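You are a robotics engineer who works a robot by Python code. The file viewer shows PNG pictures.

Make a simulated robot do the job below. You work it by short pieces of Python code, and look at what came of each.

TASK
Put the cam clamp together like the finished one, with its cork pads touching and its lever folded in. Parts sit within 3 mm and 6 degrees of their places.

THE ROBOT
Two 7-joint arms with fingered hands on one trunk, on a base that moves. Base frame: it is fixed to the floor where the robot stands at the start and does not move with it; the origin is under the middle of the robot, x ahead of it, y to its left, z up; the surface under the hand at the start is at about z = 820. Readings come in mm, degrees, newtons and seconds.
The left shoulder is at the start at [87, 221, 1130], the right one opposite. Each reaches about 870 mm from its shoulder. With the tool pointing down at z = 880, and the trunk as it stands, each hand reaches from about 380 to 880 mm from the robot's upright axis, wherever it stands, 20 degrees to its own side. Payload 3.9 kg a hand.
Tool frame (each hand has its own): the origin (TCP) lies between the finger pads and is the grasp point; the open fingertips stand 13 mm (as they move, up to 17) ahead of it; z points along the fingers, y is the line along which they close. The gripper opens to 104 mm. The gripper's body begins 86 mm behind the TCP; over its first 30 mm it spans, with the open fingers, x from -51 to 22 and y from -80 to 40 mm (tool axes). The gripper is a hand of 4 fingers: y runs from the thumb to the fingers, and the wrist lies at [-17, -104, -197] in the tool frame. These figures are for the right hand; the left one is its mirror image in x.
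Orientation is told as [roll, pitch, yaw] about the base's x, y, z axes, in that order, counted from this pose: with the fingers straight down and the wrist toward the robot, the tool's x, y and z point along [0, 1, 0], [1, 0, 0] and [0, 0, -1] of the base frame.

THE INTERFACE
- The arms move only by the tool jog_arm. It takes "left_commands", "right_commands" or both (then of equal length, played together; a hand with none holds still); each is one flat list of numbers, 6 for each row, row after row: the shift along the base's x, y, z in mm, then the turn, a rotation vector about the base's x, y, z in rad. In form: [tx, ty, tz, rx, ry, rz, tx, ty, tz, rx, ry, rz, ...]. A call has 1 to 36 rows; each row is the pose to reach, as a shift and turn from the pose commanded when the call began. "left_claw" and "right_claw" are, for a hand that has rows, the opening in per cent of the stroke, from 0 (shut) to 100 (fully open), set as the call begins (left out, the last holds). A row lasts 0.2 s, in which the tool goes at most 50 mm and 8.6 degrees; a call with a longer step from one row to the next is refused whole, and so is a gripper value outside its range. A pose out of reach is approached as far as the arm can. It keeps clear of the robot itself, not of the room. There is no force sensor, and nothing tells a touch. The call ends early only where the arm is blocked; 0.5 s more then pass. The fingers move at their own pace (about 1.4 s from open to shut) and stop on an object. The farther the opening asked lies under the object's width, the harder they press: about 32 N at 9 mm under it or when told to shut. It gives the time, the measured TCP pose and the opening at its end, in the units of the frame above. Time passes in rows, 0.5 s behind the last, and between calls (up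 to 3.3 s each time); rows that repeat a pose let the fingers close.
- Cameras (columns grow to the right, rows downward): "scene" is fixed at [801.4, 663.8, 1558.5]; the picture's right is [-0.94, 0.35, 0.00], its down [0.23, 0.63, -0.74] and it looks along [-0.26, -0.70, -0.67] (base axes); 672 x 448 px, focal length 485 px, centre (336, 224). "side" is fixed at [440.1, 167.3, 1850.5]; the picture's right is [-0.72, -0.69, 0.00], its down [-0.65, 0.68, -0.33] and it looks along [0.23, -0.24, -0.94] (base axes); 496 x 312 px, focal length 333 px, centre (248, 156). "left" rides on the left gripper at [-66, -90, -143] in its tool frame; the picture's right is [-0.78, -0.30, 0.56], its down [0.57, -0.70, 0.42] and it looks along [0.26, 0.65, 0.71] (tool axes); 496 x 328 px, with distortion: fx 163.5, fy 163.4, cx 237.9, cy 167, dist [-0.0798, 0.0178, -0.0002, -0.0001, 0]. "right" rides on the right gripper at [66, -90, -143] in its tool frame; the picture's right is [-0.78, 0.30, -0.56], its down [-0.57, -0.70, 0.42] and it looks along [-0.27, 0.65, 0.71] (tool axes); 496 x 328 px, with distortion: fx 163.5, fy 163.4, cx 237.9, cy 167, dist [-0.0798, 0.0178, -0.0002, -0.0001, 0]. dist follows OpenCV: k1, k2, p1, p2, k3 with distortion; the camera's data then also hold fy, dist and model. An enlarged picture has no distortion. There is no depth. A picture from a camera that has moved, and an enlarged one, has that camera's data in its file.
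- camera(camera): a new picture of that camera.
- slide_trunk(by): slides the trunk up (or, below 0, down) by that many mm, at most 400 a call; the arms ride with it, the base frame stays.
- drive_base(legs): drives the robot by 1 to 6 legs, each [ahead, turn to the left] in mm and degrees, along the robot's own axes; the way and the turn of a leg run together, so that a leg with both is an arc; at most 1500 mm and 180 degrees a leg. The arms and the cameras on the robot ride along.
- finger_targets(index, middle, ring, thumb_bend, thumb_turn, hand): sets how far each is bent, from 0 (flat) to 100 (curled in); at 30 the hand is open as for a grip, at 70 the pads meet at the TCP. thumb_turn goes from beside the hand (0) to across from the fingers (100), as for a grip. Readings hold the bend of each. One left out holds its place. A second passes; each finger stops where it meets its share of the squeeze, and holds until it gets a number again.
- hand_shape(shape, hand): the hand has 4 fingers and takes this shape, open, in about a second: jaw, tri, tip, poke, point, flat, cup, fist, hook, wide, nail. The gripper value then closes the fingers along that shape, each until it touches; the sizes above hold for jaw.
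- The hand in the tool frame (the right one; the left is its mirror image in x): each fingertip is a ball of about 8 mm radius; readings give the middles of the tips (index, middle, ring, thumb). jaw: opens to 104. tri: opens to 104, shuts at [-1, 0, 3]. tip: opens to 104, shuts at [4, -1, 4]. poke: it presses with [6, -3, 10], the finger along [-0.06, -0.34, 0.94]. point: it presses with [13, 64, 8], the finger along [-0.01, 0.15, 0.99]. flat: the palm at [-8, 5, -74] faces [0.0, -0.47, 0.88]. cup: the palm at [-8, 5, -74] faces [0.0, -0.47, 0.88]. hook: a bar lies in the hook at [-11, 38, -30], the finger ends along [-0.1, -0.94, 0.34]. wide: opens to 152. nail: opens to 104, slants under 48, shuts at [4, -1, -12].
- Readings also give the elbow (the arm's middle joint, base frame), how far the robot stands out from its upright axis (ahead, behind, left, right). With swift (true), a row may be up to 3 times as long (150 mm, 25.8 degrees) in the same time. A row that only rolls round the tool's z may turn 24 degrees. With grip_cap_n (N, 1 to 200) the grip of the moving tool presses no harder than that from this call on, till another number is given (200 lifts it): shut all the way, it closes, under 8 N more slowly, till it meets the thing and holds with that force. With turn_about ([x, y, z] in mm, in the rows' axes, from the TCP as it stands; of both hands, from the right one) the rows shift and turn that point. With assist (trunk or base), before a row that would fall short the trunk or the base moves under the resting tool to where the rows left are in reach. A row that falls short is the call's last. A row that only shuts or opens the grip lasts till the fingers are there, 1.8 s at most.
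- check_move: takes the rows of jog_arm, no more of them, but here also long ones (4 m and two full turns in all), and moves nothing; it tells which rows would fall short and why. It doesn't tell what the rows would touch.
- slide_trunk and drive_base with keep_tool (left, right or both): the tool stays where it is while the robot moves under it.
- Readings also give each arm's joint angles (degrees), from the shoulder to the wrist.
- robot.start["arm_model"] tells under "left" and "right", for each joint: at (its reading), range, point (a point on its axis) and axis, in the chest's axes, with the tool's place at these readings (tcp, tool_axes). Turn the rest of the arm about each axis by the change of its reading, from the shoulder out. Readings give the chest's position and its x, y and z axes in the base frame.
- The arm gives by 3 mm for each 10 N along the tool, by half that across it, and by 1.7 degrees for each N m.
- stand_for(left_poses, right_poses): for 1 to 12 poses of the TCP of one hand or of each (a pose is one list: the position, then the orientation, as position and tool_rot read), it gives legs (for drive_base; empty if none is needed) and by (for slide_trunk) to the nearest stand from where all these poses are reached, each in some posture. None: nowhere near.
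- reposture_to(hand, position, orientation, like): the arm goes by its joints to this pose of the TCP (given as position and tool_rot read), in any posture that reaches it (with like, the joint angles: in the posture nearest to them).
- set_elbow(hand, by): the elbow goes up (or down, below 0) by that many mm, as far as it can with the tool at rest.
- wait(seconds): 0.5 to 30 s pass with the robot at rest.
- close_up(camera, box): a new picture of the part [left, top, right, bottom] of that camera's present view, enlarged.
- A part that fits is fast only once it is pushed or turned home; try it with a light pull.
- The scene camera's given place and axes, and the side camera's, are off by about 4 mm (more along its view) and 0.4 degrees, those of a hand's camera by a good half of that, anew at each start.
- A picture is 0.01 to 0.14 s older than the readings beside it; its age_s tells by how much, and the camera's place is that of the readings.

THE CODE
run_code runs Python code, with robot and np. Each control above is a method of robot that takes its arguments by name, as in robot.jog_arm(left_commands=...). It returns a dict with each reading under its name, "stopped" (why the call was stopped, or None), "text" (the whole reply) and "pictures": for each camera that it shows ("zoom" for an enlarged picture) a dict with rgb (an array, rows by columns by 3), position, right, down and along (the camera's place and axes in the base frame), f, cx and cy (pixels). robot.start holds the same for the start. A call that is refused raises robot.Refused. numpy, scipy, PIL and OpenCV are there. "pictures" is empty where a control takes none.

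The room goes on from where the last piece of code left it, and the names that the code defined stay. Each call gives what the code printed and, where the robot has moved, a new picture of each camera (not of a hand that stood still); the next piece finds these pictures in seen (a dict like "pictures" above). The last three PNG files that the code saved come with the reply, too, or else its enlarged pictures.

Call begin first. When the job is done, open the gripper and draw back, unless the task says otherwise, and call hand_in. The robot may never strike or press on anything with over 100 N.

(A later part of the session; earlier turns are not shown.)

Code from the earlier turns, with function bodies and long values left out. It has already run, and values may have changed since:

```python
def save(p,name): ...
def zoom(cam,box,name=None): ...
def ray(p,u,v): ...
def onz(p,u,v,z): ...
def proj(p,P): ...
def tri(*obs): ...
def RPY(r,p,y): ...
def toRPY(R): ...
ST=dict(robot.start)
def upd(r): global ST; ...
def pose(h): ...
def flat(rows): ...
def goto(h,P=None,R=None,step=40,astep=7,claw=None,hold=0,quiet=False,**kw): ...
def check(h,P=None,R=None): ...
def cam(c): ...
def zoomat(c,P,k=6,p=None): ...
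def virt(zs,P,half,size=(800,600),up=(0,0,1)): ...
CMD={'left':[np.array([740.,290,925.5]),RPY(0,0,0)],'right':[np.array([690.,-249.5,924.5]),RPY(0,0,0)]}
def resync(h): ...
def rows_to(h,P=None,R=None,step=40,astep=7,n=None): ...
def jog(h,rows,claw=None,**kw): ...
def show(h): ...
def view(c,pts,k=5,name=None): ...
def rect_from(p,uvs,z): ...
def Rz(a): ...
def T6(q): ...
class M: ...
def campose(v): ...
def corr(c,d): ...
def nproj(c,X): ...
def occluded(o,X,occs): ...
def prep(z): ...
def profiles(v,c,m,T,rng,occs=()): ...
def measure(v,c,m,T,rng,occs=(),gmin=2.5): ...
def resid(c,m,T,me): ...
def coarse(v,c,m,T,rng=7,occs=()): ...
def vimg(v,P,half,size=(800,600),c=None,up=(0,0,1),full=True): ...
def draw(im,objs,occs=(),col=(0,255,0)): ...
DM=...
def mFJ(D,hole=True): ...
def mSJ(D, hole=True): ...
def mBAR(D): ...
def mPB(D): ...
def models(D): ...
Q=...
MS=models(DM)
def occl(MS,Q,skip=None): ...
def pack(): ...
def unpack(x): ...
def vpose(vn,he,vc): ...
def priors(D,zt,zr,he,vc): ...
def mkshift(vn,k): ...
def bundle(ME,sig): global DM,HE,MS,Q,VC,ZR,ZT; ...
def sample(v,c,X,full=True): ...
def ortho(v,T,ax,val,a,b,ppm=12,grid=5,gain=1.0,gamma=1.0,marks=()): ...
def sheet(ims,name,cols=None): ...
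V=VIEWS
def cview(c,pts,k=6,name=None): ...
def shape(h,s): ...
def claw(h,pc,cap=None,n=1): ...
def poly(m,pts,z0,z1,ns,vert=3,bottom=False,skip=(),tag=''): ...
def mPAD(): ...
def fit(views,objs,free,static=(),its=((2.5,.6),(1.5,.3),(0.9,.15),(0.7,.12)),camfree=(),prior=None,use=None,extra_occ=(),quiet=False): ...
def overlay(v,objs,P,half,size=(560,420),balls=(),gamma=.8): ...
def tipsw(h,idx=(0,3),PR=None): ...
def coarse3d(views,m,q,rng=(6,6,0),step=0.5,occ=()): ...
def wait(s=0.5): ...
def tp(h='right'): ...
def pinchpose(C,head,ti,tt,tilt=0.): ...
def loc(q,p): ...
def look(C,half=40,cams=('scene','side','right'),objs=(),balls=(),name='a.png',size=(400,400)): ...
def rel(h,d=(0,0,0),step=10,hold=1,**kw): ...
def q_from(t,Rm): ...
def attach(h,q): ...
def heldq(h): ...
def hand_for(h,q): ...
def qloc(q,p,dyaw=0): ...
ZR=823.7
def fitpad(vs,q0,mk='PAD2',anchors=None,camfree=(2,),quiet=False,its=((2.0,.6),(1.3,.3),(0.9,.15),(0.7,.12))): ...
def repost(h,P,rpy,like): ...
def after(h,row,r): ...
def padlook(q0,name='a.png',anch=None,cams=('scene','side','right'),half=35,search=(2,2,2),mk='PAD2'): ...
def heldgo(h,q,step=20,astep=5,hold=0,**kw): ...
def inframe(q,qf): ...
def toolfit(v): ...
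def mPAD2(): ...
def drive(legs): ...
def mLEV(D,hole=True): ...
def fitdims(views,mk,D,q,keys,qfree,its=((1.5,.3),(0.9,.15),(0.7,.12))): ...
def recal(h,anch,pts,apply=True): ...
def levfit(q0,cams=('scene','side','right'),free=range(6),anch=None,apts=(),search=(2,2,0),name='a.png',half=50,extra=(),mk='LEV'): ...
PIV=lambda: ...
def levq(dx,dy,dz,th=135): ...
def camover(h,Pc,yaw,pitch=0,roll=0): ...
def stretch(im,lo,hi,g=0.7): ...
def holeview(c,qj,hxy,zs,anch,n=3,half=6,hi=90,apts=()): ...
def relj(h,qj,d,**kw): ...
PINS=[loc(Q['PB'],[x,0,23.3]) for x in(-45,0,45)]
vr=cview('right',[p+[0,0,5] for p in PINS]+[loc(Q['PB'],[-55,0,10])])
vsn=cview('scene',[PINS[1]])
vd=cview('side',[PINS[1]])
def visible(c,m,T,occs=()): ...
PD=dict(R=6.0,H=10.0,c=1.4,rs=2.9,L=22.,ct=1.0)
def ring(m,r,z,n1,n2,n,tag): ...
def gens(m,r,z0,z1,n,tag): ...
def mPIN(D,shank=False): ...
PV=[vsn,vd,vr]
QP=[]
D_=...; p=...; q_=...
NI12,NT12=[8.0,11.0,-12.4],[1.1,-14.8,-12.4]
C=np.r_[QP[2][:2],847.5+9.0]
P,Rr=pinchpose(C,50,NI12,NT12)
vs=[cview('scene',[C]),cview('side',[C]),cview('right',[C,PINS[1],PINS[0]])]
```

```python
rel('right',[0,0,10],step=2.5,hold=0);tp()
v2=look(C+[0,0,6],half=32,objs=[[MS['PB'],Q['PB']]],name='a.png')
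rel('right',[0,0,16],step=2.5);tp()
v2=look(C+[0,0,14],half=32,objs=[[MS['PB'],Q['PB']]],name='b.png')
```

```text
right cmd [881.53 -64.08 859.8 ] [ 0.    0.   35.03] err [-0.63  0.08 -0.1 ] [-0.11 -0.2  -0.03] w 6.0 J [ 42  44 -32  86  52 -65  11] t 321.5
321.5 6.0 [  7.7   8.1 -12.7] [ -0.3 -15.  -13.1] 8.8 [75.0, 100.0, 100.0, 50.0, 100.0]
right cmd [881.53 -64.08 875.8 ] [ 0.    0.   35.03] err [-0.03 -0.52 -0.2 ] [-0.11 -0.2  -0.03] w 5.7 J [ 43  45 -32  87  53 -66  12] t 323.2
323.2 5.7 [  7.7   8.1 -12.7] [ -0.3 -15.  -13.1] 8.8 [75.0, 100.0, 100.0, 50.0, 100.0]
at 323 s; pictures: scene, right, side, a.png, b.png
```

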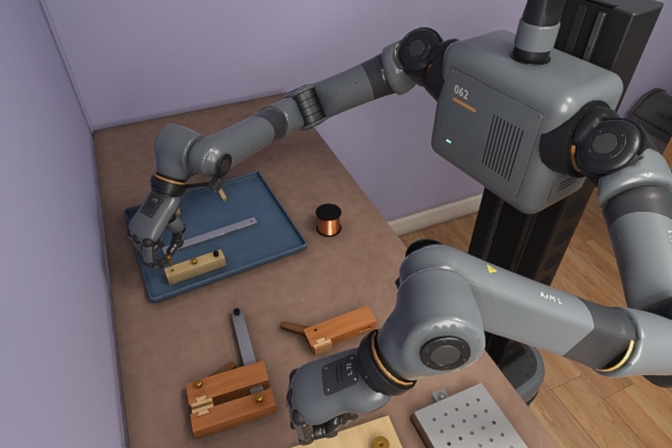

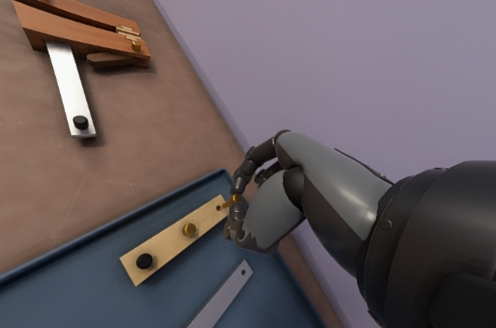

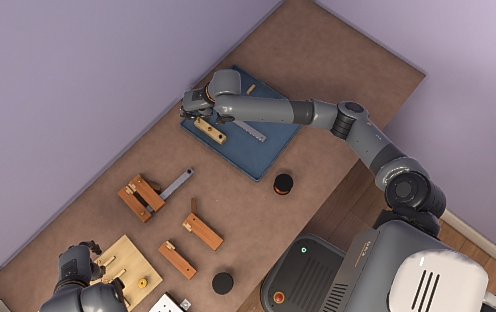

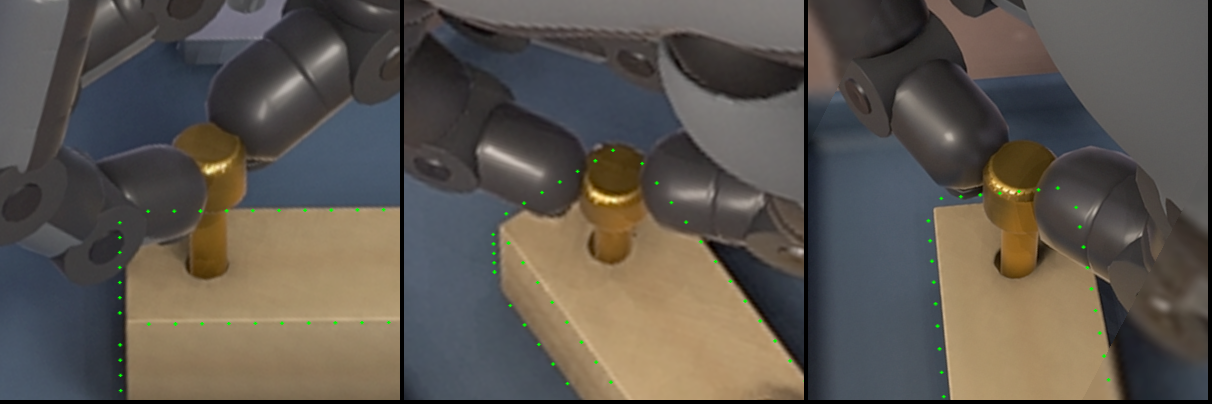

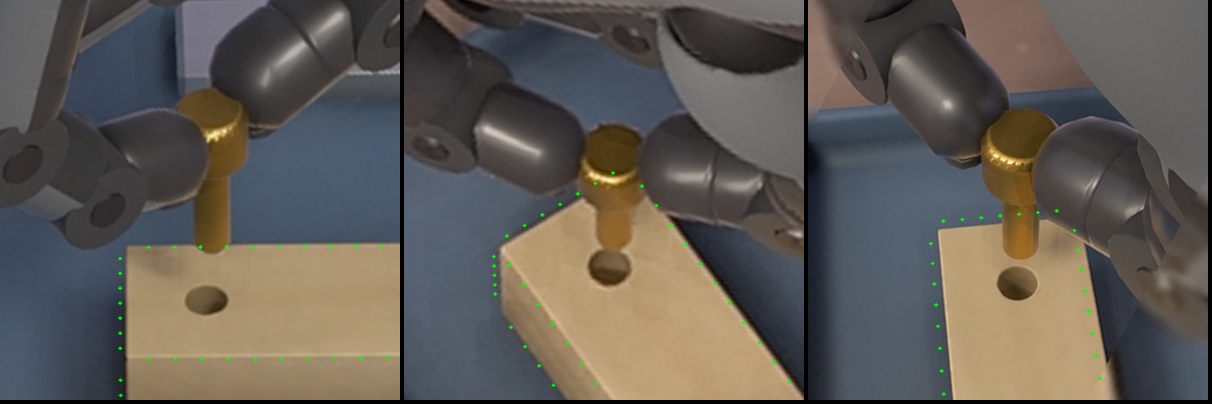

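```python
Q['PB']=fit(v2[:2],{'PB':[MS['PB'],Q['PB']+[-1,-.3,0,0,0,0]]},{'PB':[0,1,3]})['PB']
PD.update(L=21.,rs=2.9,ct=1.0)
q0=coarse3d(v2[:2],mPIN(PD,True),QP[2]+[-1.5,0,32,0,0,0],(2,2,2));print(q0)
q=fit(v2,{'p':[mPIN(PD,True),q0],'PB':[MS['PB'],Q['PB']]},{'p':[0,1,2,4,5]},camfree=[2])
PD,qp=fitdims(v2,lambda D:mPIN(D,True),PD,q['p'],['rs','L'],[0,1,2,4,5],its=((3,.5),(1.5,.3),(0.7,.12)))
MS['PIN']=mPIN(PD,True)
sheet([overlay(v,[[MS['PIN'],qp]],qp[:3]+[0,0,-6],18,(400,400)) for v in v2],'a.png')
```

```text
scene:PB 93/98 | side:PB 103/114 | 
  PB [831.86 -66.64 824.23   6.38   0.     0.  ] sd [0.04 0.03 0.05]
[876.12 -62.13 879.81   0.     0.     0.  ]
scene:p 37/75 | scene:PB 93/98 | side:p 37/63 | side:PB 104/112 | right:p 51/73 | right:PB 21/24 | 
  p [876.01 -62.02 880.39   0.    -0.51  -0.81] sd [0.07 0.08 0.13 0.26 0.25]
  cam right [-0.1  -1.06  0.24  0.03 -0.   -0.01]
{'R': 5.9, 'H': 9.45, 'c': 1.2, 'rs': 2.74, 'L': 20.19, 'ct': 1.0} [876.23 -61.98 879.92   0.    -0.23   1.18] [(47, 73), (42, 63), (54, 73)]
at 323 s; pictures: a.png
```

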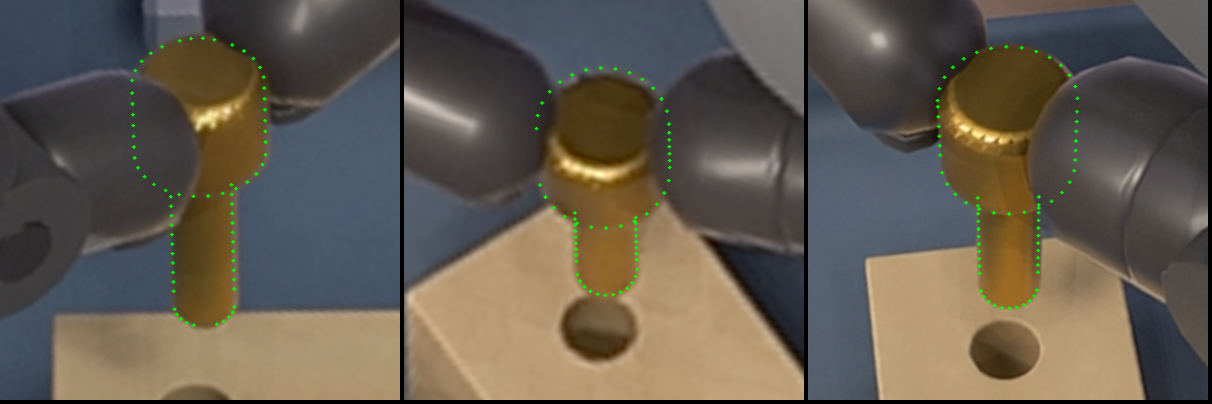

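```python
PD['rs']=2.8;MS['PIN']=mPIN(PD,True)
attach('right',qp)
def pinq(H,dz,d=(0,0)): return np.r_[H[0]+d[0],H[1]+d[1],H[2]+0.8+dz,0,0,0]
def pinfit(H,anch,apts,cams=('scene','side','right','left'),search=(2,2,2),name='a.png',half=24,mk='PIN',L=21.,extra=(),hole=None,h='right'):
    q0=heldq(h);C=q0[:3]+[0,0,-8]
    vs=[cview(c,[C]+list(apts)) for c in cams];fx=[v for v in vs if v['cam'] not in CMD]
    occ=[(T6(a[1]),b) for a in anch.values() for b in a[0].boxes]
    if search: q0=coarse3d(fx,MS[mk],q0,search,occ=occ)
    o={'p':[MS[mk],q0]};o.update(anch);fr={'p':[0,1,2,4,5]};fr.update(extra)
    q=fit(vs,o,fr,camfree=[i for i,c in enumerate(cams) if c in CMD],its=((2.0,.6),(1.2,.3),(0.8,.15),(0.6,.12)))
    if hole: H=hole(q)
    print('tip - hole',loc(q['p'],[0,0,-L])-H,'head - hole',q['p'][:3]-H)
    if name: sheet([overlay(v,[[o[k][0],q[k]] for k in o],C,half,(380,400)) for v in vs],name)
    return q,vs
rel('right',[0,0,8],step=8,hold=0)
vs=[cview(c,[loc(Q['SJ'],[20,-19,24]),loc(Q['SJ'],[80,-19,24])]) for c in ('scene','side')]
Q['SJ']=fit(vs,{'SJ':[MS['SJ'],Q['SJ']]},{'SJ':[0,1,3]})['SJ'];AN={'SJ':[MS['SJ'],Q['SJ']]}
HOLE=loc(Q['SJ'],[86,-28,24])
heldgo('right',pinq(HOLE,42),step=20);tp()
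heldgo('right',pinq(HOLE,27),step=5,hold=1);tp()
q,vs=pinfit(HOLE,AN,[loc(Q['SJ'],[60,-20,20])])
```

```text
right cmd [881.53 -64.08 883.8 ] [ 0.    0.   35.03] err [0.27 0.18 0.3 ] [-0.11 -0.2  -0.03] w 5.7 J [ 44  45 -32  88  53 -67  12] t 323.9
scene:SJ 123/145 | side:SJ 97/100 | 
  SJ [569.43 192.41 819.76   3.95   0.     0.  ] sd [0.04 0.05 0.04]
right cmd [662.53 168.31 882.54] [-0.49 -1.1  35.03] err [-0.83 -1.61  0.06] [-0.04  0.21 -0.13] w 5.7 J [ 44  25 -52 113  23 -86  50] t 327.6
327.6 5.7 [  7.7   8.1 -12.7] [ -0.3 -15.  -13.1] 8.8 [75.0, 100.0, 100.0, 50.0, 100.0]
right cmd [662.53 168.31 867.54] [-0.49 -1.1  35.03] err [ 0.37 -0.81 -0.24] [-0.1   0.3  -0.13] w 5.7 J [ 42  25 -53 112  22 -84  50] t 328.6
328.6 5.7 [  7.7   8.1 -12.7] [ -0.3 -15.  -13.1] 8.8 [75.0, 100.0, 100.0, 50.0, 100.0]
scene:p 29/66 | scene:SJ 120/145 | side:p 7/40 | side:SJ 59/96 | right:p 49/73 | right:SJ 56/57 | left:p 49/64 | left:SJ 72/85 | 
  p [657.71 170.16 871.98   0.    -0.04   0.59] sd [0.07 0.09 0.14 0.26 0.23]
  cam right [ 0.18  0.29  0.03 -0.05  0.03 -0.01]
  cam left [-1.29  0.19 -0.59  0.06  0.01  0.04]
tip - hole [ 0.34 -0.25  7.23] head - hole [ 0.55 -0.24 28.22]
at 329 s; pictures: scene, right, side, a.png
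```

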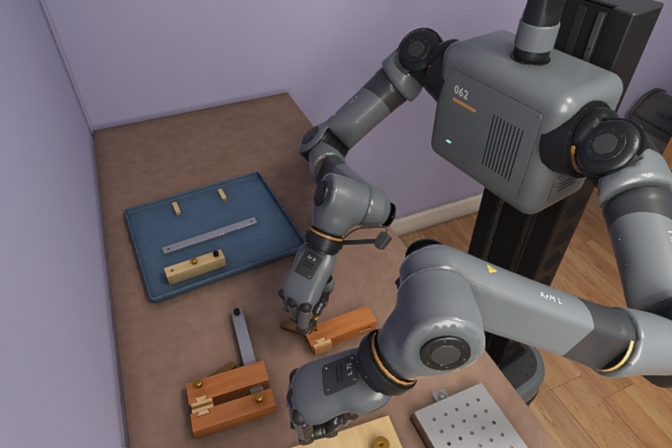

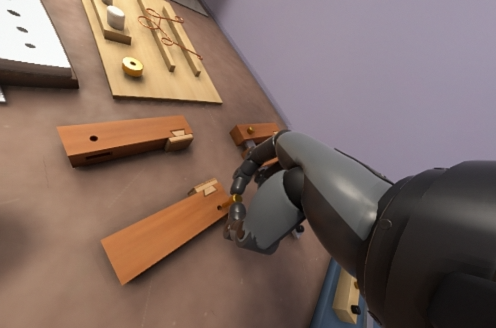

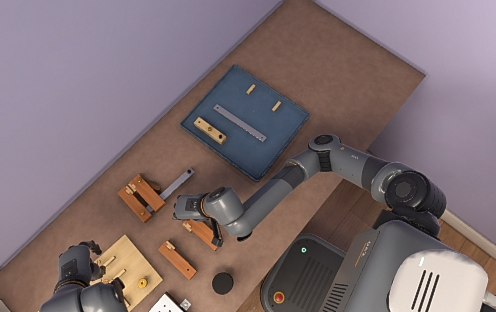

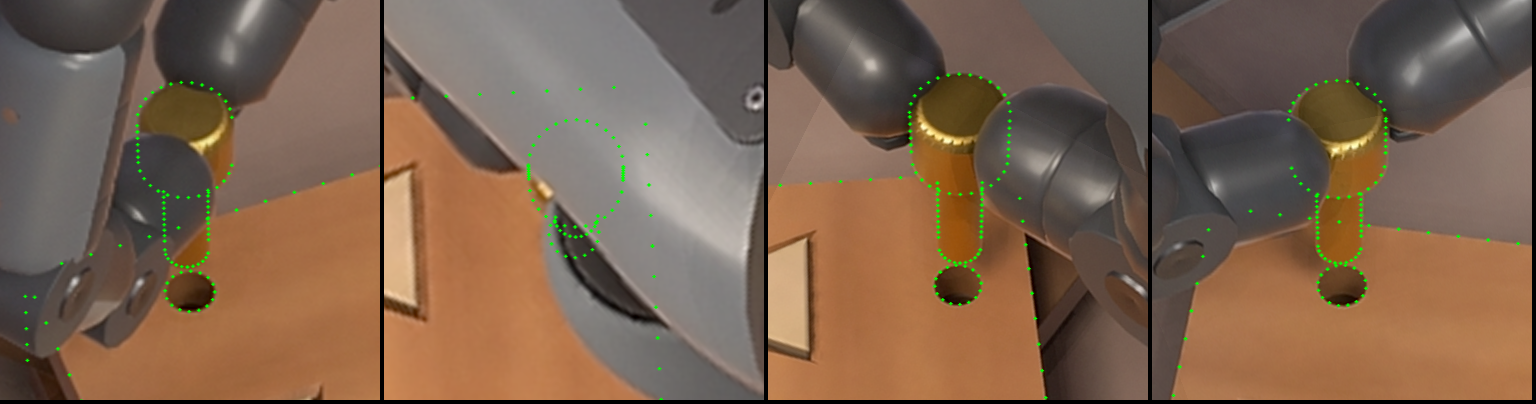

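```python
attach('right',q['p'])
for dz in (22.5,17,11):
    heldgo('right',pinq(HOLE,dz,(-0.1,-0.1)),step=1.5,hold=1)
    q,vs=pinfit(HOLE,AN,[loc(Q['SJ'],[60,-20,20])],cams=('scene','right','left'),search=None,extra={'SJ':[0,1,3]},hole=lambda q:loc(q['SJ'],[86,-28,24]))
    d=q['p'][:3]-heldq('right')[:3];print(dz,'slip',d,ST['right_grip_width'])
    if np.linalg.norm(d)>1.2 or np.abs(q['p'][4:]).max()>3: break
    if dz>20: attach('right',q['p'])
```

```text
right cmd [661.93 168.45 862.67] [-0.79 -1.6  35.04] err [-0.43  0.75  0.13] [ 0.18  0.25 -0.13] w 5.7 J [ 42  25 -54 112  21 -84  50] t 329.8
scene:p 25/66 | scene:SJ 105/144 | right:p 50/73 | right:SJ 50/55 | left:p 40/64 | left:SJ 62/83 | 
  p [657.8  171.28 866.92  -0.     0.66  -0.11] sd [0.07 0.11 0.14 0.28 0.24]
  SJ [569.43 192.36 819.76   4.02   0.     0.  ] sd [0.05 0.06 0.06]
  cam right [ 0.51 -0.56 -0.94  0.    0.05  0.07]
  cam left [-0.89  0.27 -0.28  0.05  0.    0.03]
tip - hole [0.67 1.06 2.16] head - hole [ 0.63  0.82 23.16]
22.5 slip [ 0.75  0.99 -0.14] 5.7
at 330 s; pictures: scene, right, side, a.png
```

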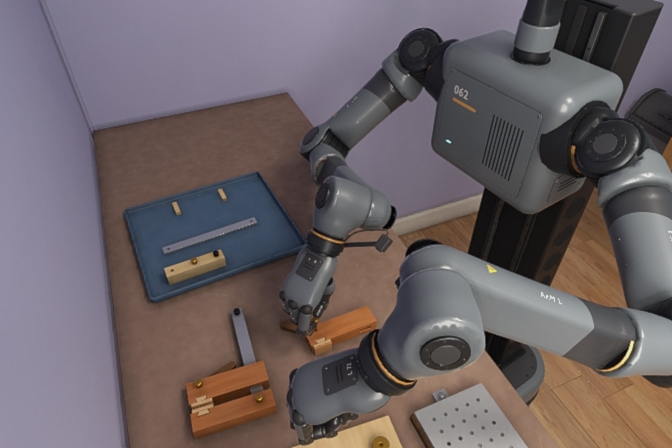

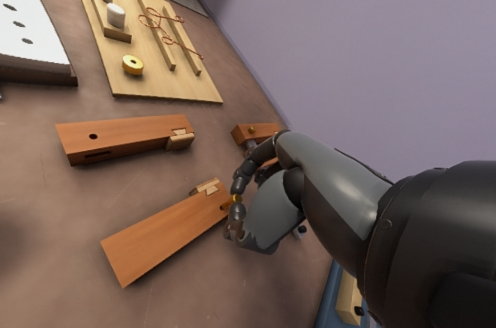

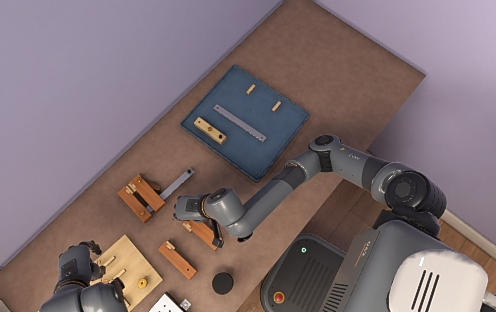

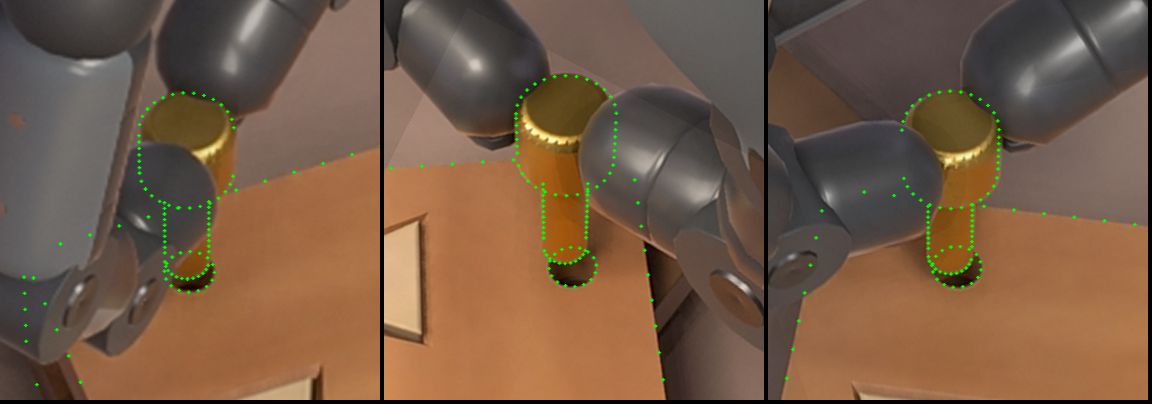

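```python
def pinstep(d,H,anch,apts,**kw):
    rel('right',d,step=1.5,hold=1,quiet=True)
    q,vs=pinfit(H,anch,apts,search=None,**kw)
    s=q['p'][:3]-heldq('right')[:3];print('slip',s,ST['right_grip_width']);attach('right',q['p']);return q,s
KW=dict(cams=('scene','right','left'));AP=[loc(Q['SJ'],[60,-20,20])]
attach('right',q['p'])
for i in range(3):
    e=loc(q['p'],[0,0,-21])-HOLE
    if np.linalg.norm(e[:2])<0.35: break
    q,s=pinstep([-e[0]*.9,-e[1]*.9,-0.1],HOLE,AN,AP,**KW)
e=loc(q['p'],[0,0,-21])-HOLE
if np.linalg.norm(e[:2])<0.5:
    q,s=pinstep([-e[0]*.5,-e[1]*.5,-5],HOLE,AN,AP,name='b.png',**KW)
```

```text
scene:p 26/66 | scene:SJ 114/144 | right:p 51/73 | right:SJ 49/56 | left:p 41/64 | left:SJ 63/84 | 
  p [657.6  170.64 866.11  -0.     0.71  -0.11] sd [0.07 0.09 0.13 0.28 0.24]
  cam right [-1.11  0.27 -1.28 -0.05 -0.04  0.07]
  cam left [-0.68  0.15 -0.2   0.02  0.01  0.  ]
tip - hole [0.49 0.5  1.36] head - hole [ 0.45  0.24 22.36]
slip [ 0.42  0.37 -0.7 ] 5.7
scene:p 25/66 | scene:SJ 114/144 | right:p 52/73 | right:SJ 47/55 | left:p 40/65 | left:SJ 65/84 | 
  p [656.4  170.24 865.94  -0.     0.58  -0.21] sd [0.07 0.09 0.13 0.28 0.23]
  cam right [ 0.27 -0.97  0.34  0.05  0.03  0.02]
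  cam left [-1.    0.28 -0.45  0.06 -0.    0.04]
tip - hole [-0.68  0.05  1.18] head - hole [-0.76 -0.16 22.18]
slip [-0.77  0.05 -0.08] 5.7
scene:p 25/66 | scene:SJ 113/145 | right:p 51/73 | right:SJ 44/55 | left:p 42/65 | left:SJ 65/85 | 
  p [656.45 169.97 866.03  -0.     0.57  -0.24] sd [0.07 0.09 0.13 0.28 0.23]
  cam right [ 0.38 -0.9   0.48  0.04  0.03  0.04]
  cam left [-0.53  0.19 -0.14  0.02  0.   -0.  ]
tip - hole [-0.61 -0.22  1.27] head - hole [-0.7  -0.43 22.27]
slip [-0.56 -0.22  0.19] 5.7
at 331 s; pictures: scene, side, a.png
```

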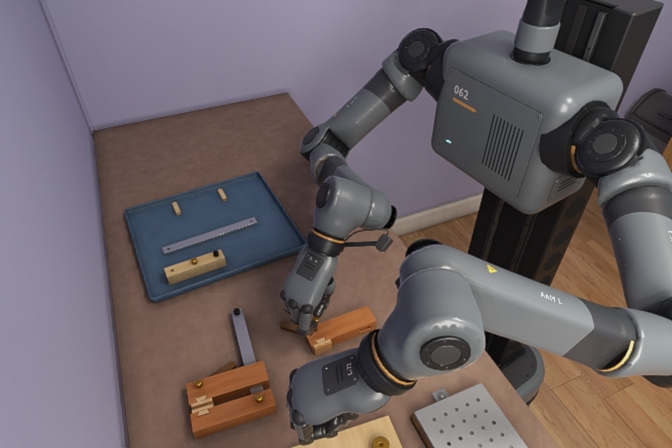

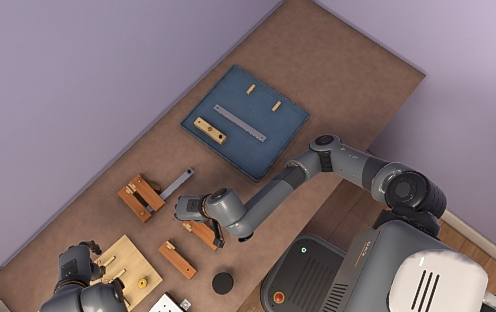

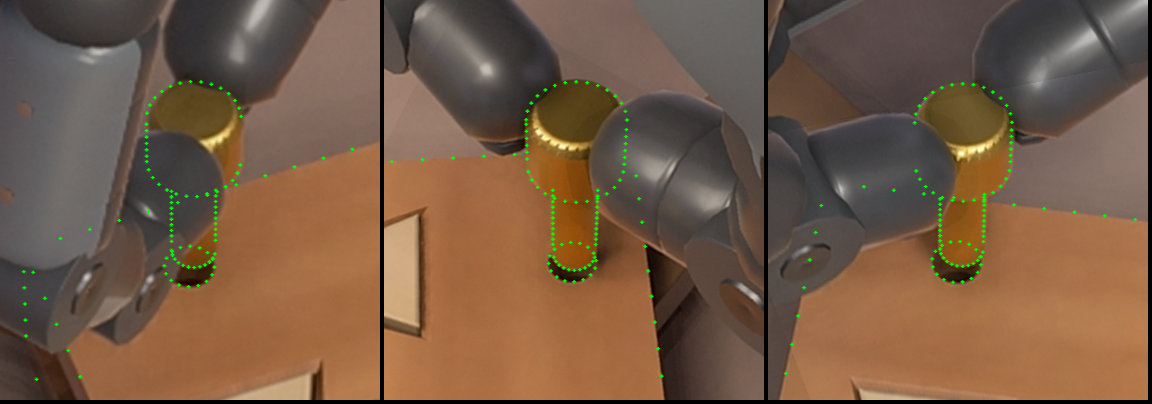

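```python
KW2=dict(KW,extra={'SJ':[0,1,3]},hole=lambda q:loc(q['SJ'],[86,-28,24]))
q,s=pinstep([0.1,0,-4.5],HOLE,AN,AP,**KW2)
if s[2]<0.9 and np.abs(q['p'][4:]).max()<3:
    q,s=pinstep([0,0,-5],HOLE,AN,AP,name='b.png',**KW2)
```

```text
scene:p 20/54 | scene:SJ 102/143 | right:p 41/62 | right:SJ 42/56 | left:p 35/52 | left:SJ 59/82 | 
  p [657.03 169.34 862.07   0.     0.25   1.01] sd [0.08 0.11 0.19 0.4  0.3 ]
  SJ [569.53 192.43 819.76   3.63   0.     0.  ] sd [0.05 0.06 0.07]
  cam right [-0.79  0.05  0.26 -0.01 -0.06 -0.02]
  cam left [-1.13  0.36 -0.66  0.04  0.01 -0.01]
tip - hole [-0.48 -0.5  -2.69] head - hole [-0.11 -0.59 18.31]
slip [ 0.47 -0.63  0.54] 5.7
scene:p 16/44 | scene:SJ 94/141 | right:p 31/54 | right:SJ 38/54 | left:p 23/44 | left:SJ 58/80 | 
  p [656.95 170.03 856.42   0.    -0.29   2.  ] sd [0.09 0.11 0.18 0.51 0.47]
  SJ [569.55 192.42 819.76   3.61   0.     0.  ] sd [0.06 0.06 0.07]
  cam right [ 0.87 -1.07 -0.3   0.01  0.04  0.05]
  cam left [-1.25  0.23 -0.7   0.04  0.01 -0.01]
tip - hole [-0.93  0.03 -8.33] head - hole [-0.2   0.14 12.66]
slip [-0.08  0.68 -0.65] 5.7
at 333 s; pictures: scene, right, side, a.png, b.png
```

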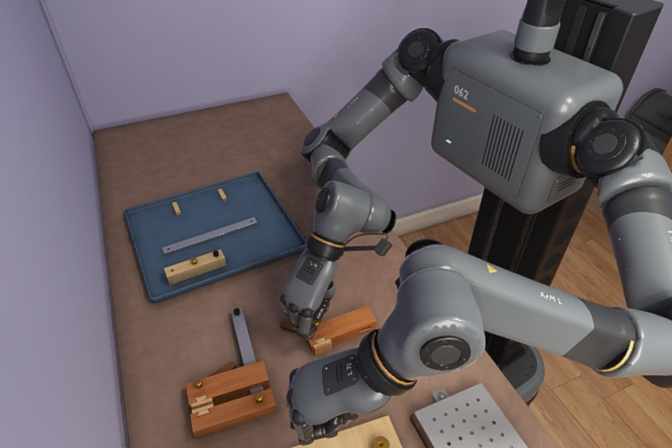

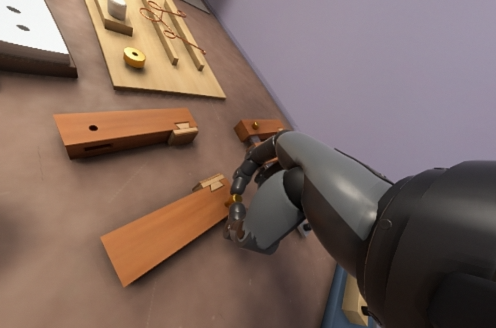

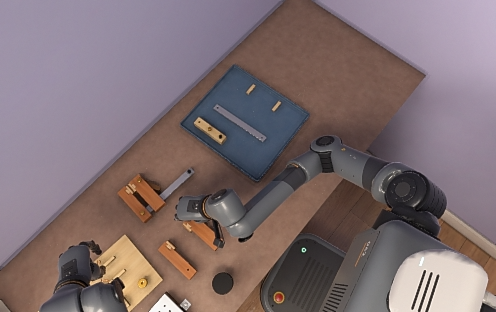

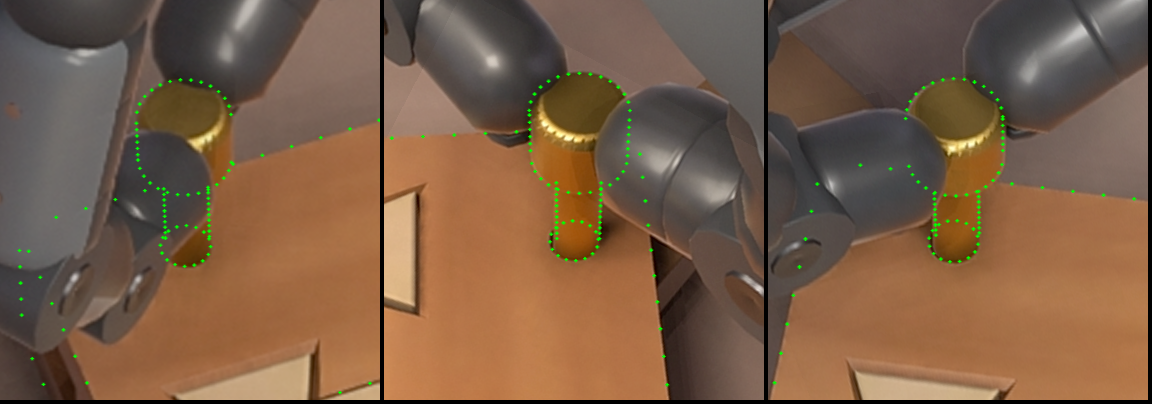

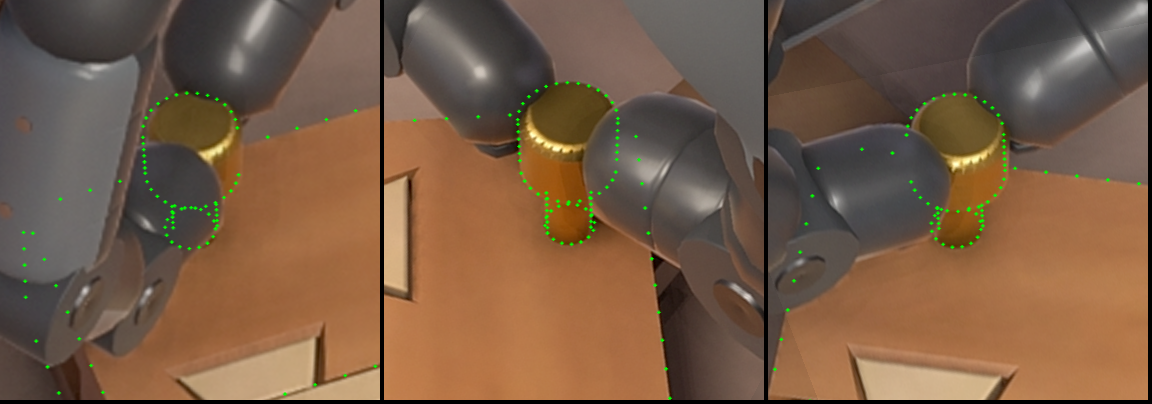

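```python
for dz in (-4,-4,-3.2):
    q,s=pinstep([0,0,dz],HOLE,AN,AP,name='b.png',**KW2)
    if s[2]>1.2 or np.abs(q['p'][4:]).max()>5: break
```

```text
scene:p 16/38 | scene:SJ 93/137 | right:p 26/48 | right:SJ 38/52 | left:p 26/38 | left:SJ 49/76 | 
  p [656.6  169.78 852.36   0.     2.48   2.57] sd [0.1  0.12 0.18 0.82 0.68]
  SJ [569.41 192.45 819.76   3.51   0.     0.  ] sd [0.06 0.06 0.07]
  cam right [ 0.31 -0.4  -0.58 -0.06  0.02  0.08]
  cam left [-1.03  0.16 -0.34  0.04  0.    0.01]
tip - hole [ -1.3    0.92 -12.36] head - hole [-0.36  0.01  8.6 ]
slip [-0.35 -0.25 -0.06] 5.7
scene:p 15/33 | scene:SJ 90/133 | right:p 14/34 | right:SJ 33/49 | left:p 21/34 | left:SJ 51/71 | 
  p [656.07 169.4  848.5    0.     6.44   3.46] sd [0.17 0.18 0.19 1.82 1.4 ]
  SJ [568.94 192.59 819.76   2.96   0.     0.  ] sd [0.07 0.06 0.07]
  cam right [ 0.77 -0.13  0.28 -0.03  0.04  0.02]
  cam left [-0.7   0.16 -0.21 -0.01  0.01 -0.04]
tip - hole [ -1.46   2.7  -16.08] head - hole [-0.2   0.34  4.74]
slip [-0.53 -0.38  0.15] 5.7
at 335 s; pictures: scene, right, side, b.png
```

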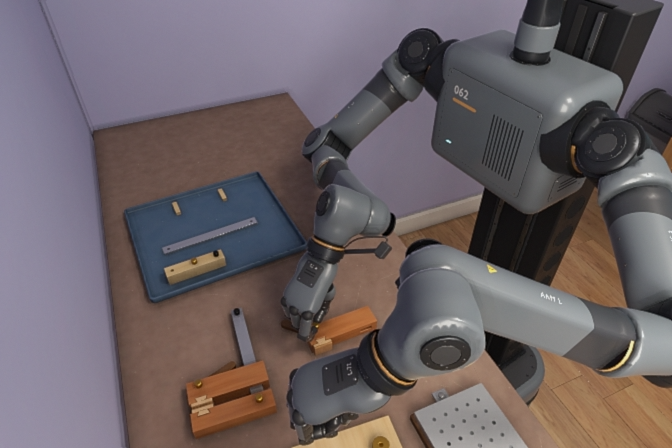

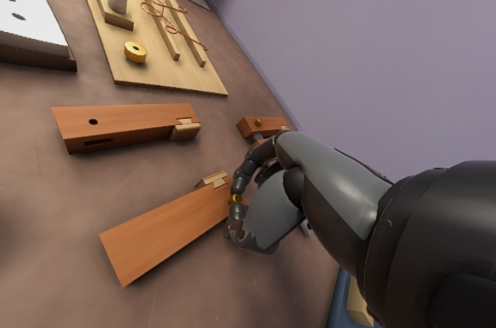

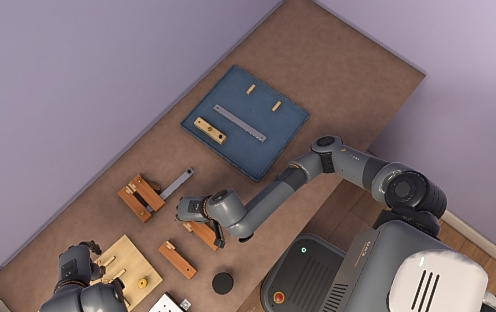

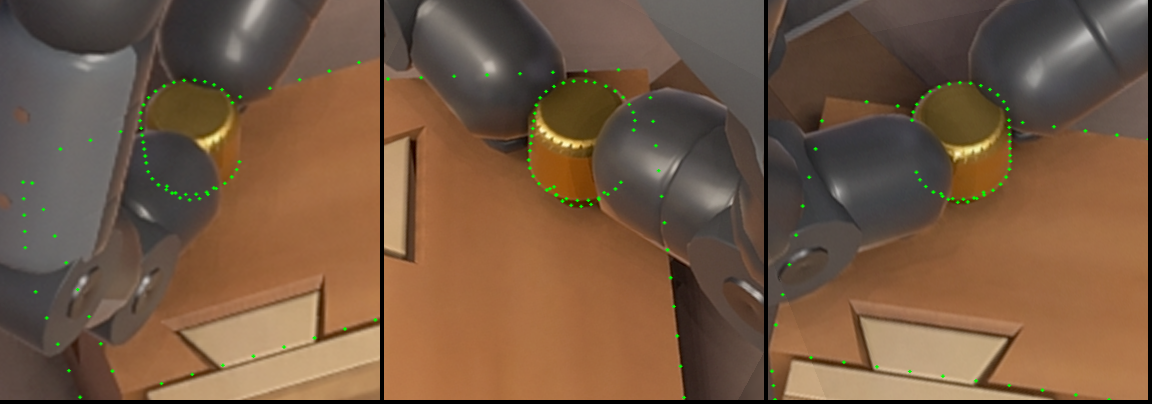

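```python
rel('right',[0.2,0.3,-3.7],step=1.3);tp()
jog('right',[[0]*6],claw=24);wait(1.0);tp()
rel('right',[0,0,25],step=6)
Q['SJ']=q['SJ']
def seat(qj,hxy,jk,cams=('scene','right','left'),z=24,name='a.png',half=30,apt=(50,-15,20),search=(1,1,3)):
    H=loc(qj,[*hxy,z]);vs=[cview(c,[H,loc(qj,apt)]) for c in cams]
    q0=np.r_[H+[0,0,0.8+search[2]*.7],0,0,0];fx=[v for v in vs if v['cam'] not in CMD]
    qj=fit(vs,{jk:[MS[jk],qj]},{jk:[0,1,3]},camfree=[i for i,c in enumerate(cams) if c in CMD],quiet=True)[jk]
    q0=coarse3d(vs,MS['HEAD'],q0,search)
    q=fit(vs,{'p':[MS['HEAD'],q0],jk:[MS[jk],qj]},{'p':[0,1,2],jk:[0,1,3]},its=((1.2,.3),(0.7,.12)))
    print('seat offset',q['p'][:3]-loc(q[jk],[*hxy,z+0.8]))
    sheet([overlay(v,[[MS['HEAD'],q['p']]],H,half,(380,380)) for v in vs],name);return q
q=seat(Q['SJ'],(86,-28),'SJ');Q['SJ']=q['SJ']
# the same figure on the finished clamp
qq=fit([V['S'],V['D'],V['L1'],V['R2']],{'a':[MS['HEAD'],qloc(Q['SJf'],[86,-28,24.8])],'b':[MS['HEAD'],qloc(Q['FJf'],[0,0,24.8])]},{'a':[0,1,2],'b':[0,1,2]})
print(inframe(qq['a'],Q['SJf']),inframe(qq['b'],Q['FJf']))
```

```text
right cmd [661.79 167.24 841.17] [-0.79 -1.6  35.04] err [ 0.31  0.26 -0.17] [ 0.18  0.25 -0.13] w 5.7 J [ 40  25 -55 110  19 -81  51] t 336.2
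336.2 5.7 [  7.7   8.1 -12.7] [ -0.3 -15.  -13.1] 8.8 [75.0, 100.0, 100.0, 50.0, 100.0]
338.5 24.1 [  8.7  19.  -11.6] [  1.1 -20.9 -13.2] 25.0 [71.0, 93.0, 95.0, 50.0, 100.0]
right cmd [661.79 167.24 866.17] [-0.79 -1.6  35.04] err [ 0.51 -0.44  0.13] [ 0.18  0.25 -0.13] w 24.1 J [ 42  26 -54 112  21 -84  51] t 339.8
scene:p 27/40 | scene:SJ 105/145 | right:p 32/40 | right:SJ 43/62 | left:p 33/40 | left:SJ 63/90 | 
  p [656.95 170.02 843.96   0.     0.     0.  ] sd [0.04 0.06 0.1 ]
  SJ [569.27 192.52 819.76   3.61   0.     0.  ] sd [0.04 0.05 0.05]
seat offset [ 0.09  0.03 -0.6 ]
scene:a 38/40 | scene:b 33/40 | side:a 30/40 | side:b 29/40 | left:a 31/40 | left:b 29/40 | right:a 33/40 | right:b 35/40 | 
  a [867.44 204.77 844.13  -1.17   0.     0.  ] sd [0.05 0.04 0.07]
  b [782.61 263.55 844.18  -1.22   0.     0.  ] sd [0.04 0.05 0.07]
[ 86.05 -27.76  24.3    0.     0.     0.  ] [ 0.   -0.09 24.35  0.    0.    0.  ]
at 340 s; pictures: scene, right, side, a.png
```

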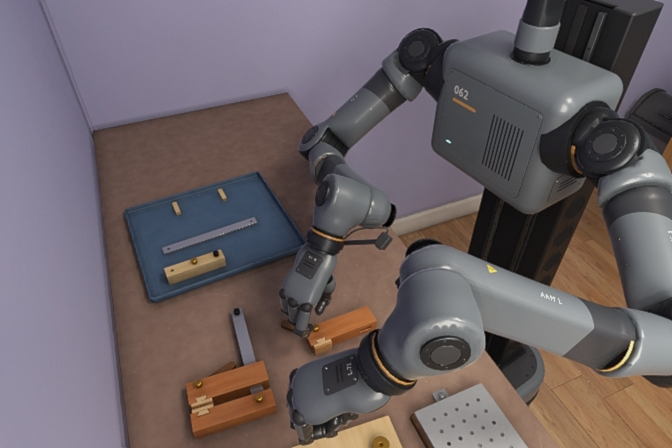

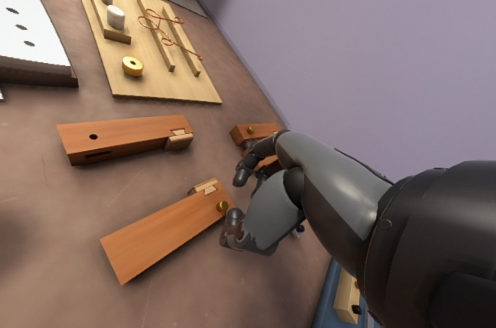

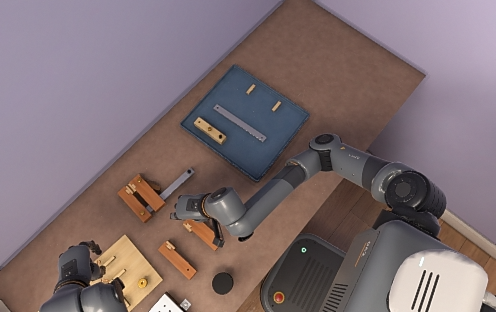

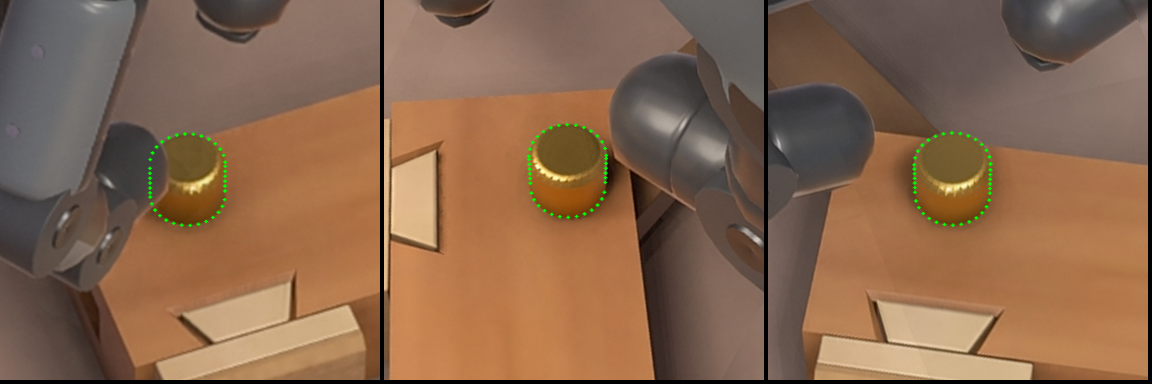

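```python
rel('right',[0,-10,40],step=20,hold=0)
jog('right',[[0]*6],claw=29);wait(1.0);tp()
BP=lambda q:[loc(q,[x,0,3]) for x in (20,166)]
vs=[cview(c,BP(Q['BAR'])) for c in ('scene','side')]
DM['BT']=6.0
Q['BAR']=fit(vs,{'BAR':[MS['BAR'],Q['BAR']]},{'BAR':[0,1,2,3]})['BAR']
NI20,NT20=[8.6,15.5,-12.4],[1.1,-18.5,-12.4]
C=loc(Q['BAR'],[93,0,0]);C[2]=ZR+9.0
P,Rr=pinchpose(C,Q['BAR'][3]+90,NI20,NT20);print(C,P,toRPY(Rr))
goto('right',P+[0,0,75],Rr)
goto('right',P+[0,0,20],Rr,step=15)
goto('right',P+[0,0,3],Rr,step=5,hold=1)
vs=[cview('scene',[C]),cview('side',[C]),cview('right',[C,loc(Q['BAR'],[50,0,3]),loc(Q['BAR'],[5,0,3]),PINS[0]])]
fit(vs[2:],{'BAR':[MS['BAR'],Q['BAR']],'PB':[MS['PB'],Q['PB']]},{},camfree=[0]);toolfit(vs[2])
sheet([overlay(v,[[MS['BAR'],Q['BAR']]],C,40,(400,400),tipsw('right'),gamma=.6) for v in vs],'a.png')
```

```text
right cmd [661.79 157.24 906.17] [-0.79 -1.6  35.04] err [-0.99  0.36  1.33] [ 0.18  0.25 -0.13] w 24.1 J [ 44  26 -50 116  25 -89  50] t 340.8
342.4 29.4 [  9.7  22.7 -10.5] [  1.4 -24.4 -13.1] 32.3 [70.0, 93.0, 95.0, 50.0, 100.0]
scene:BAR 94/164 | side:BAR 150/170 | 
  BAR [ 693.5  -169.7   823.77    7.43    0.      0.  ] sd [0.04 0.06 0.07 0.02]
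[ 785.72 -157.69  832.7 ] [ 790.73 -157.01  820.3 ] [ 0.    0.   84.99]
right cmd [ 790.73 -157.01  895.3 ] [ 0.    0.   84.99] err [-0.23  0.11  1.  ] [ 0.41  0.06 -0.19] w 29.4 J [ 34  58 -17  91  94 -83 -48] t 344.8
right cmd [ 790.73 -157.01  840.3 ] [ 0.    0.   84.99] err [ 0.07 -0.09 -0.  ] [-0.01 -0.1  -0.19] w 29.4 J [ 32  55 -19  89  91 -79 -52] t 346.1
right cmd [ 790.73 -157.01  823.3 ] [ 0.    0.   84.99] err [ 0.37 -0.49  1.7 ] [-0.01 -0.1  -0.19] w 29.4 J [ 31  54 -20  88  90 -78 -53] t 347.4
right:BAR 84/117 | right:PB 31/72 | 
  cam right [-0.45  0.39 -0.52 -0.06 -0.04  0.01]
right tool by camera - cmd [0.04 0.05 0.55] [-0.01 -0.08 -0.07]
at 347 s; pictures: scene, right, side, a.png
```

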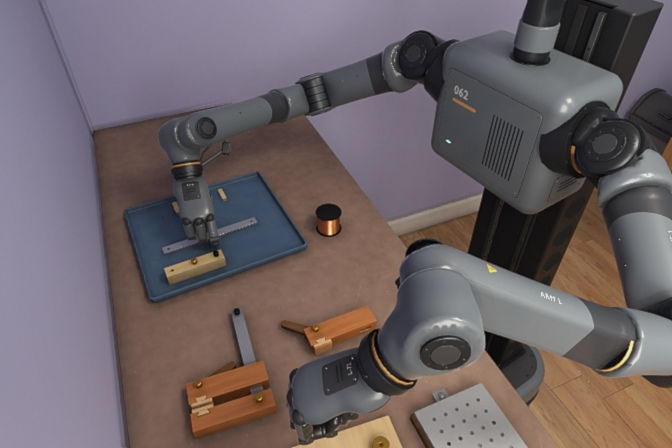

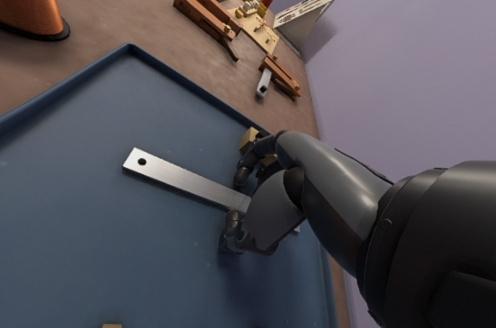

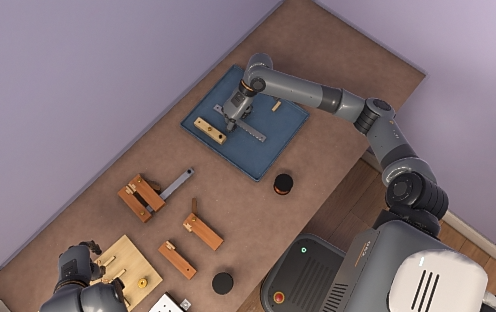

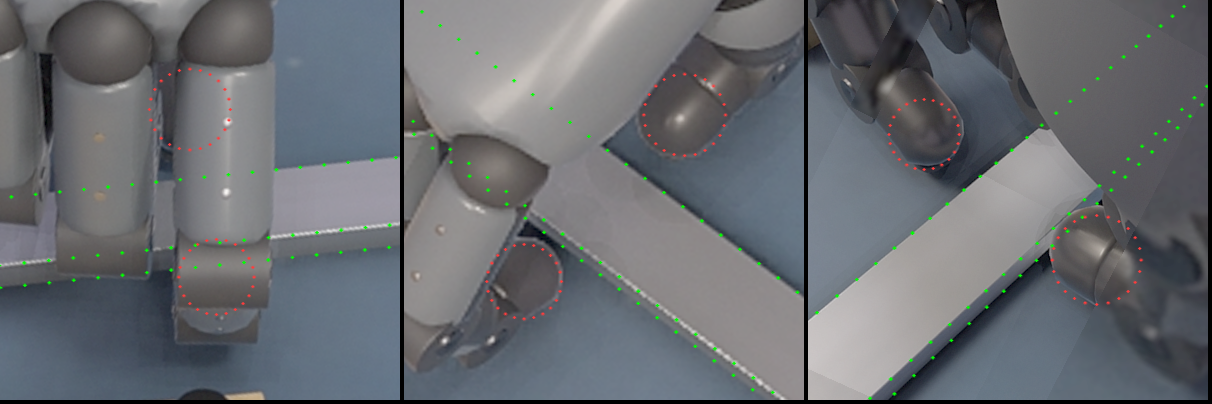

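```python
rel('right',[0,0,-4.2],step=2);tp()
claw('right',0,cap=6);wait(1.0);tp()
rel('right',[0,0,6],step=3);wait(1.0);tp()
def barfit(q0,cams=('scene','side','right'),anch=None,apts=(),search=(2,2,3),name='a.png',extra=(),at=0,half=40,xs=(5,60,130,185),prior=None):
    vs=[cview(c,([loc(q0,[x,0,3]) for x in xs] if c in CMD else BP(q0))+list(apts)) for c in cams]
    fx=[v for v in vs if v['cam'] not in CMD];o={'BAR':[MS['BAR'],q0]};o.update(anch or {})
    occ=[(T6(a[1]),b) for a in (anch or {}).values() for b in a[0].boxes]
    if search and fx: o['BAR'][1]=coarse3d(fx,MS['BAR'],q0,search,occ=occ)
    fr={'BAR':range(6)};fr.update(extra)
    q=fit(vs,o,fr,camfree=[i for i,c in enumerate(cams) if c in CMD],its=((3.5,.8),(2.2,.5),(1.3,.3),(0.9,.15),(0.7,.12)),prior=prior)
    if name: sheet([overlay(v,[[o[k][0],q[k]] for k in o],loc(q['BAR'],[at,0,3]),half,(400,400),gamma=.7) for v in vs],name)
    return q,vs
q,vs=barfit(Q['BAR']+[0,0,4,0,0,0],at=93,half=115,search=(2,2,4))
```

```text
right cmd [ 790.73 -157.01  819.1 ] [ 0.    0.   84.99] err [ 0.37 -0.29  1.4 ] [-0.01 -0.1  -0.19] w 29.4 J [ 30  54 -20  88  90 -78 -53] t 348.3
348.3 29.4 [  9.7  22.7 -10.5] [  1.4 -24.4 -13.1] 32.3 [70.0, 93.0, 95.0, 50.0, 100.0]
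right nail claw 0 w 16.3 bend [74.0, 94.0, 96.0, 50.0, 100.0] tips [[7.9, 13.0, -11.5], [-11.3, -2.8, -47.1], [-31.0, -7.3, -54.6], [0.9, -18.8, -13.5]]
350.4 14.5 [  7.9  13.  -11.5] [ -0.6 -17.9 -13.1] 16.5 [74.0, 100.0, 100.0, 50.0, 100.0]
right cmd [ 790.73 -157.01  825.1 ] [ 0.    0.   84.99] err [-0.03 -0.39  0.6 ] [-0.01 -0.1  -0.19] w 13.9 J [ 31  54 -20  88  90 -78 -53] t 351.2
352.2 13.9 [  7.8  11.8 -11.7] [ -0.6 -17.9 -13.1] 15.3 [74.0, 100.0, 100.0, 50.0, 100.0]
scene:BAR 109/164 | side:BAR 125/170 | right:BAR 87/164 | 
  BAR [ 693.27 -169.37  827.8     6.04    5.84    0.5 ] sd [0.05 0.09 0.11 0.04 0.21 0.05]
  cam right [-0.04  0.19 -0.27 -0.02 -0.   -0.  ]
at 352 s; pictures: scene, right, side, a.png
```

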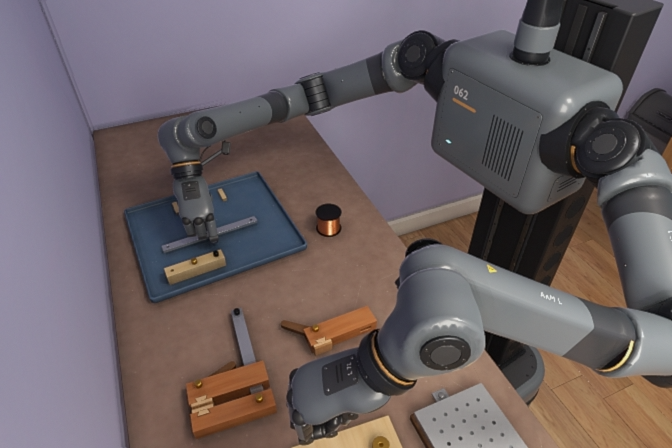

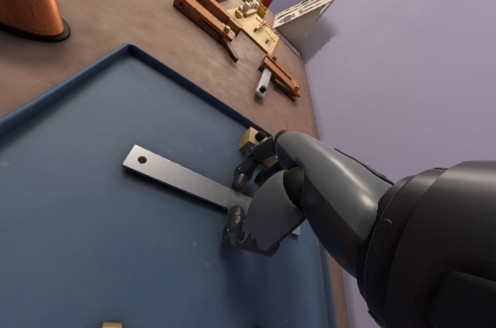

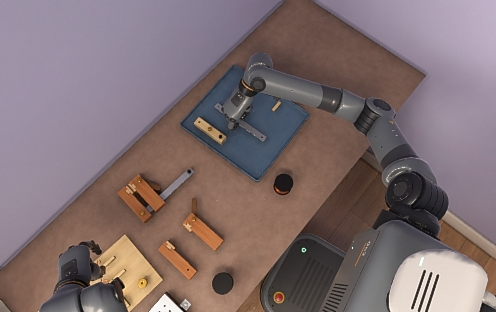

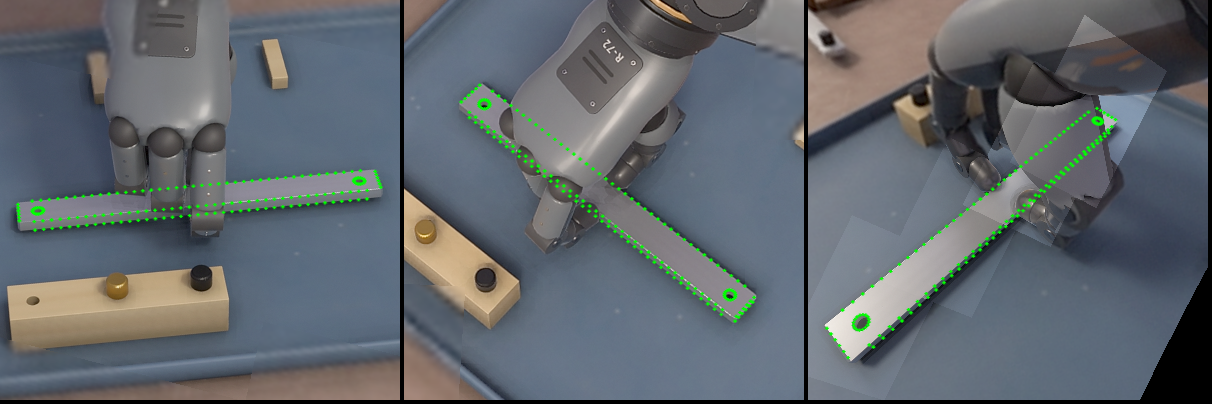

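```python
rel('right',[0,0,3],step=1.5);wait(4.0);tp()
q2,vs=barfit(q['BAR']+[0,0,3,0,0,0],at=93,half=30,search=(1,1,3))
```

```text
right cmd [ 790.73 -157.01  828.1 ] [ 0.    0.   84.99] err [-0.53  0.11 -1.3 ] [-0.01 -0.1  -0.19] w 13.9 J [ 31  55 -20  88  90 -78 -53] t 352.9
356.9 13.9 [  7.8  11.8 -11.7] [ -0.6 -17.9 -13.1] 15.3 [74.0, 100.0, 100.0, 50.0, 100.0]
scene:BAR 122/164 | side:BAR 112/170 | right:BAR 84/164 | 
  BAR [ 692.76 -169.08  830.31    6.06    6.02    0.5 ] sd [0.05 0.08 0.11 0.04 0.23 0.05]
  cam right [-0.01  0.85  1.11 -0.01 -0.01 -0.06]
at 357 s; pictures: scene, side, a.png
```

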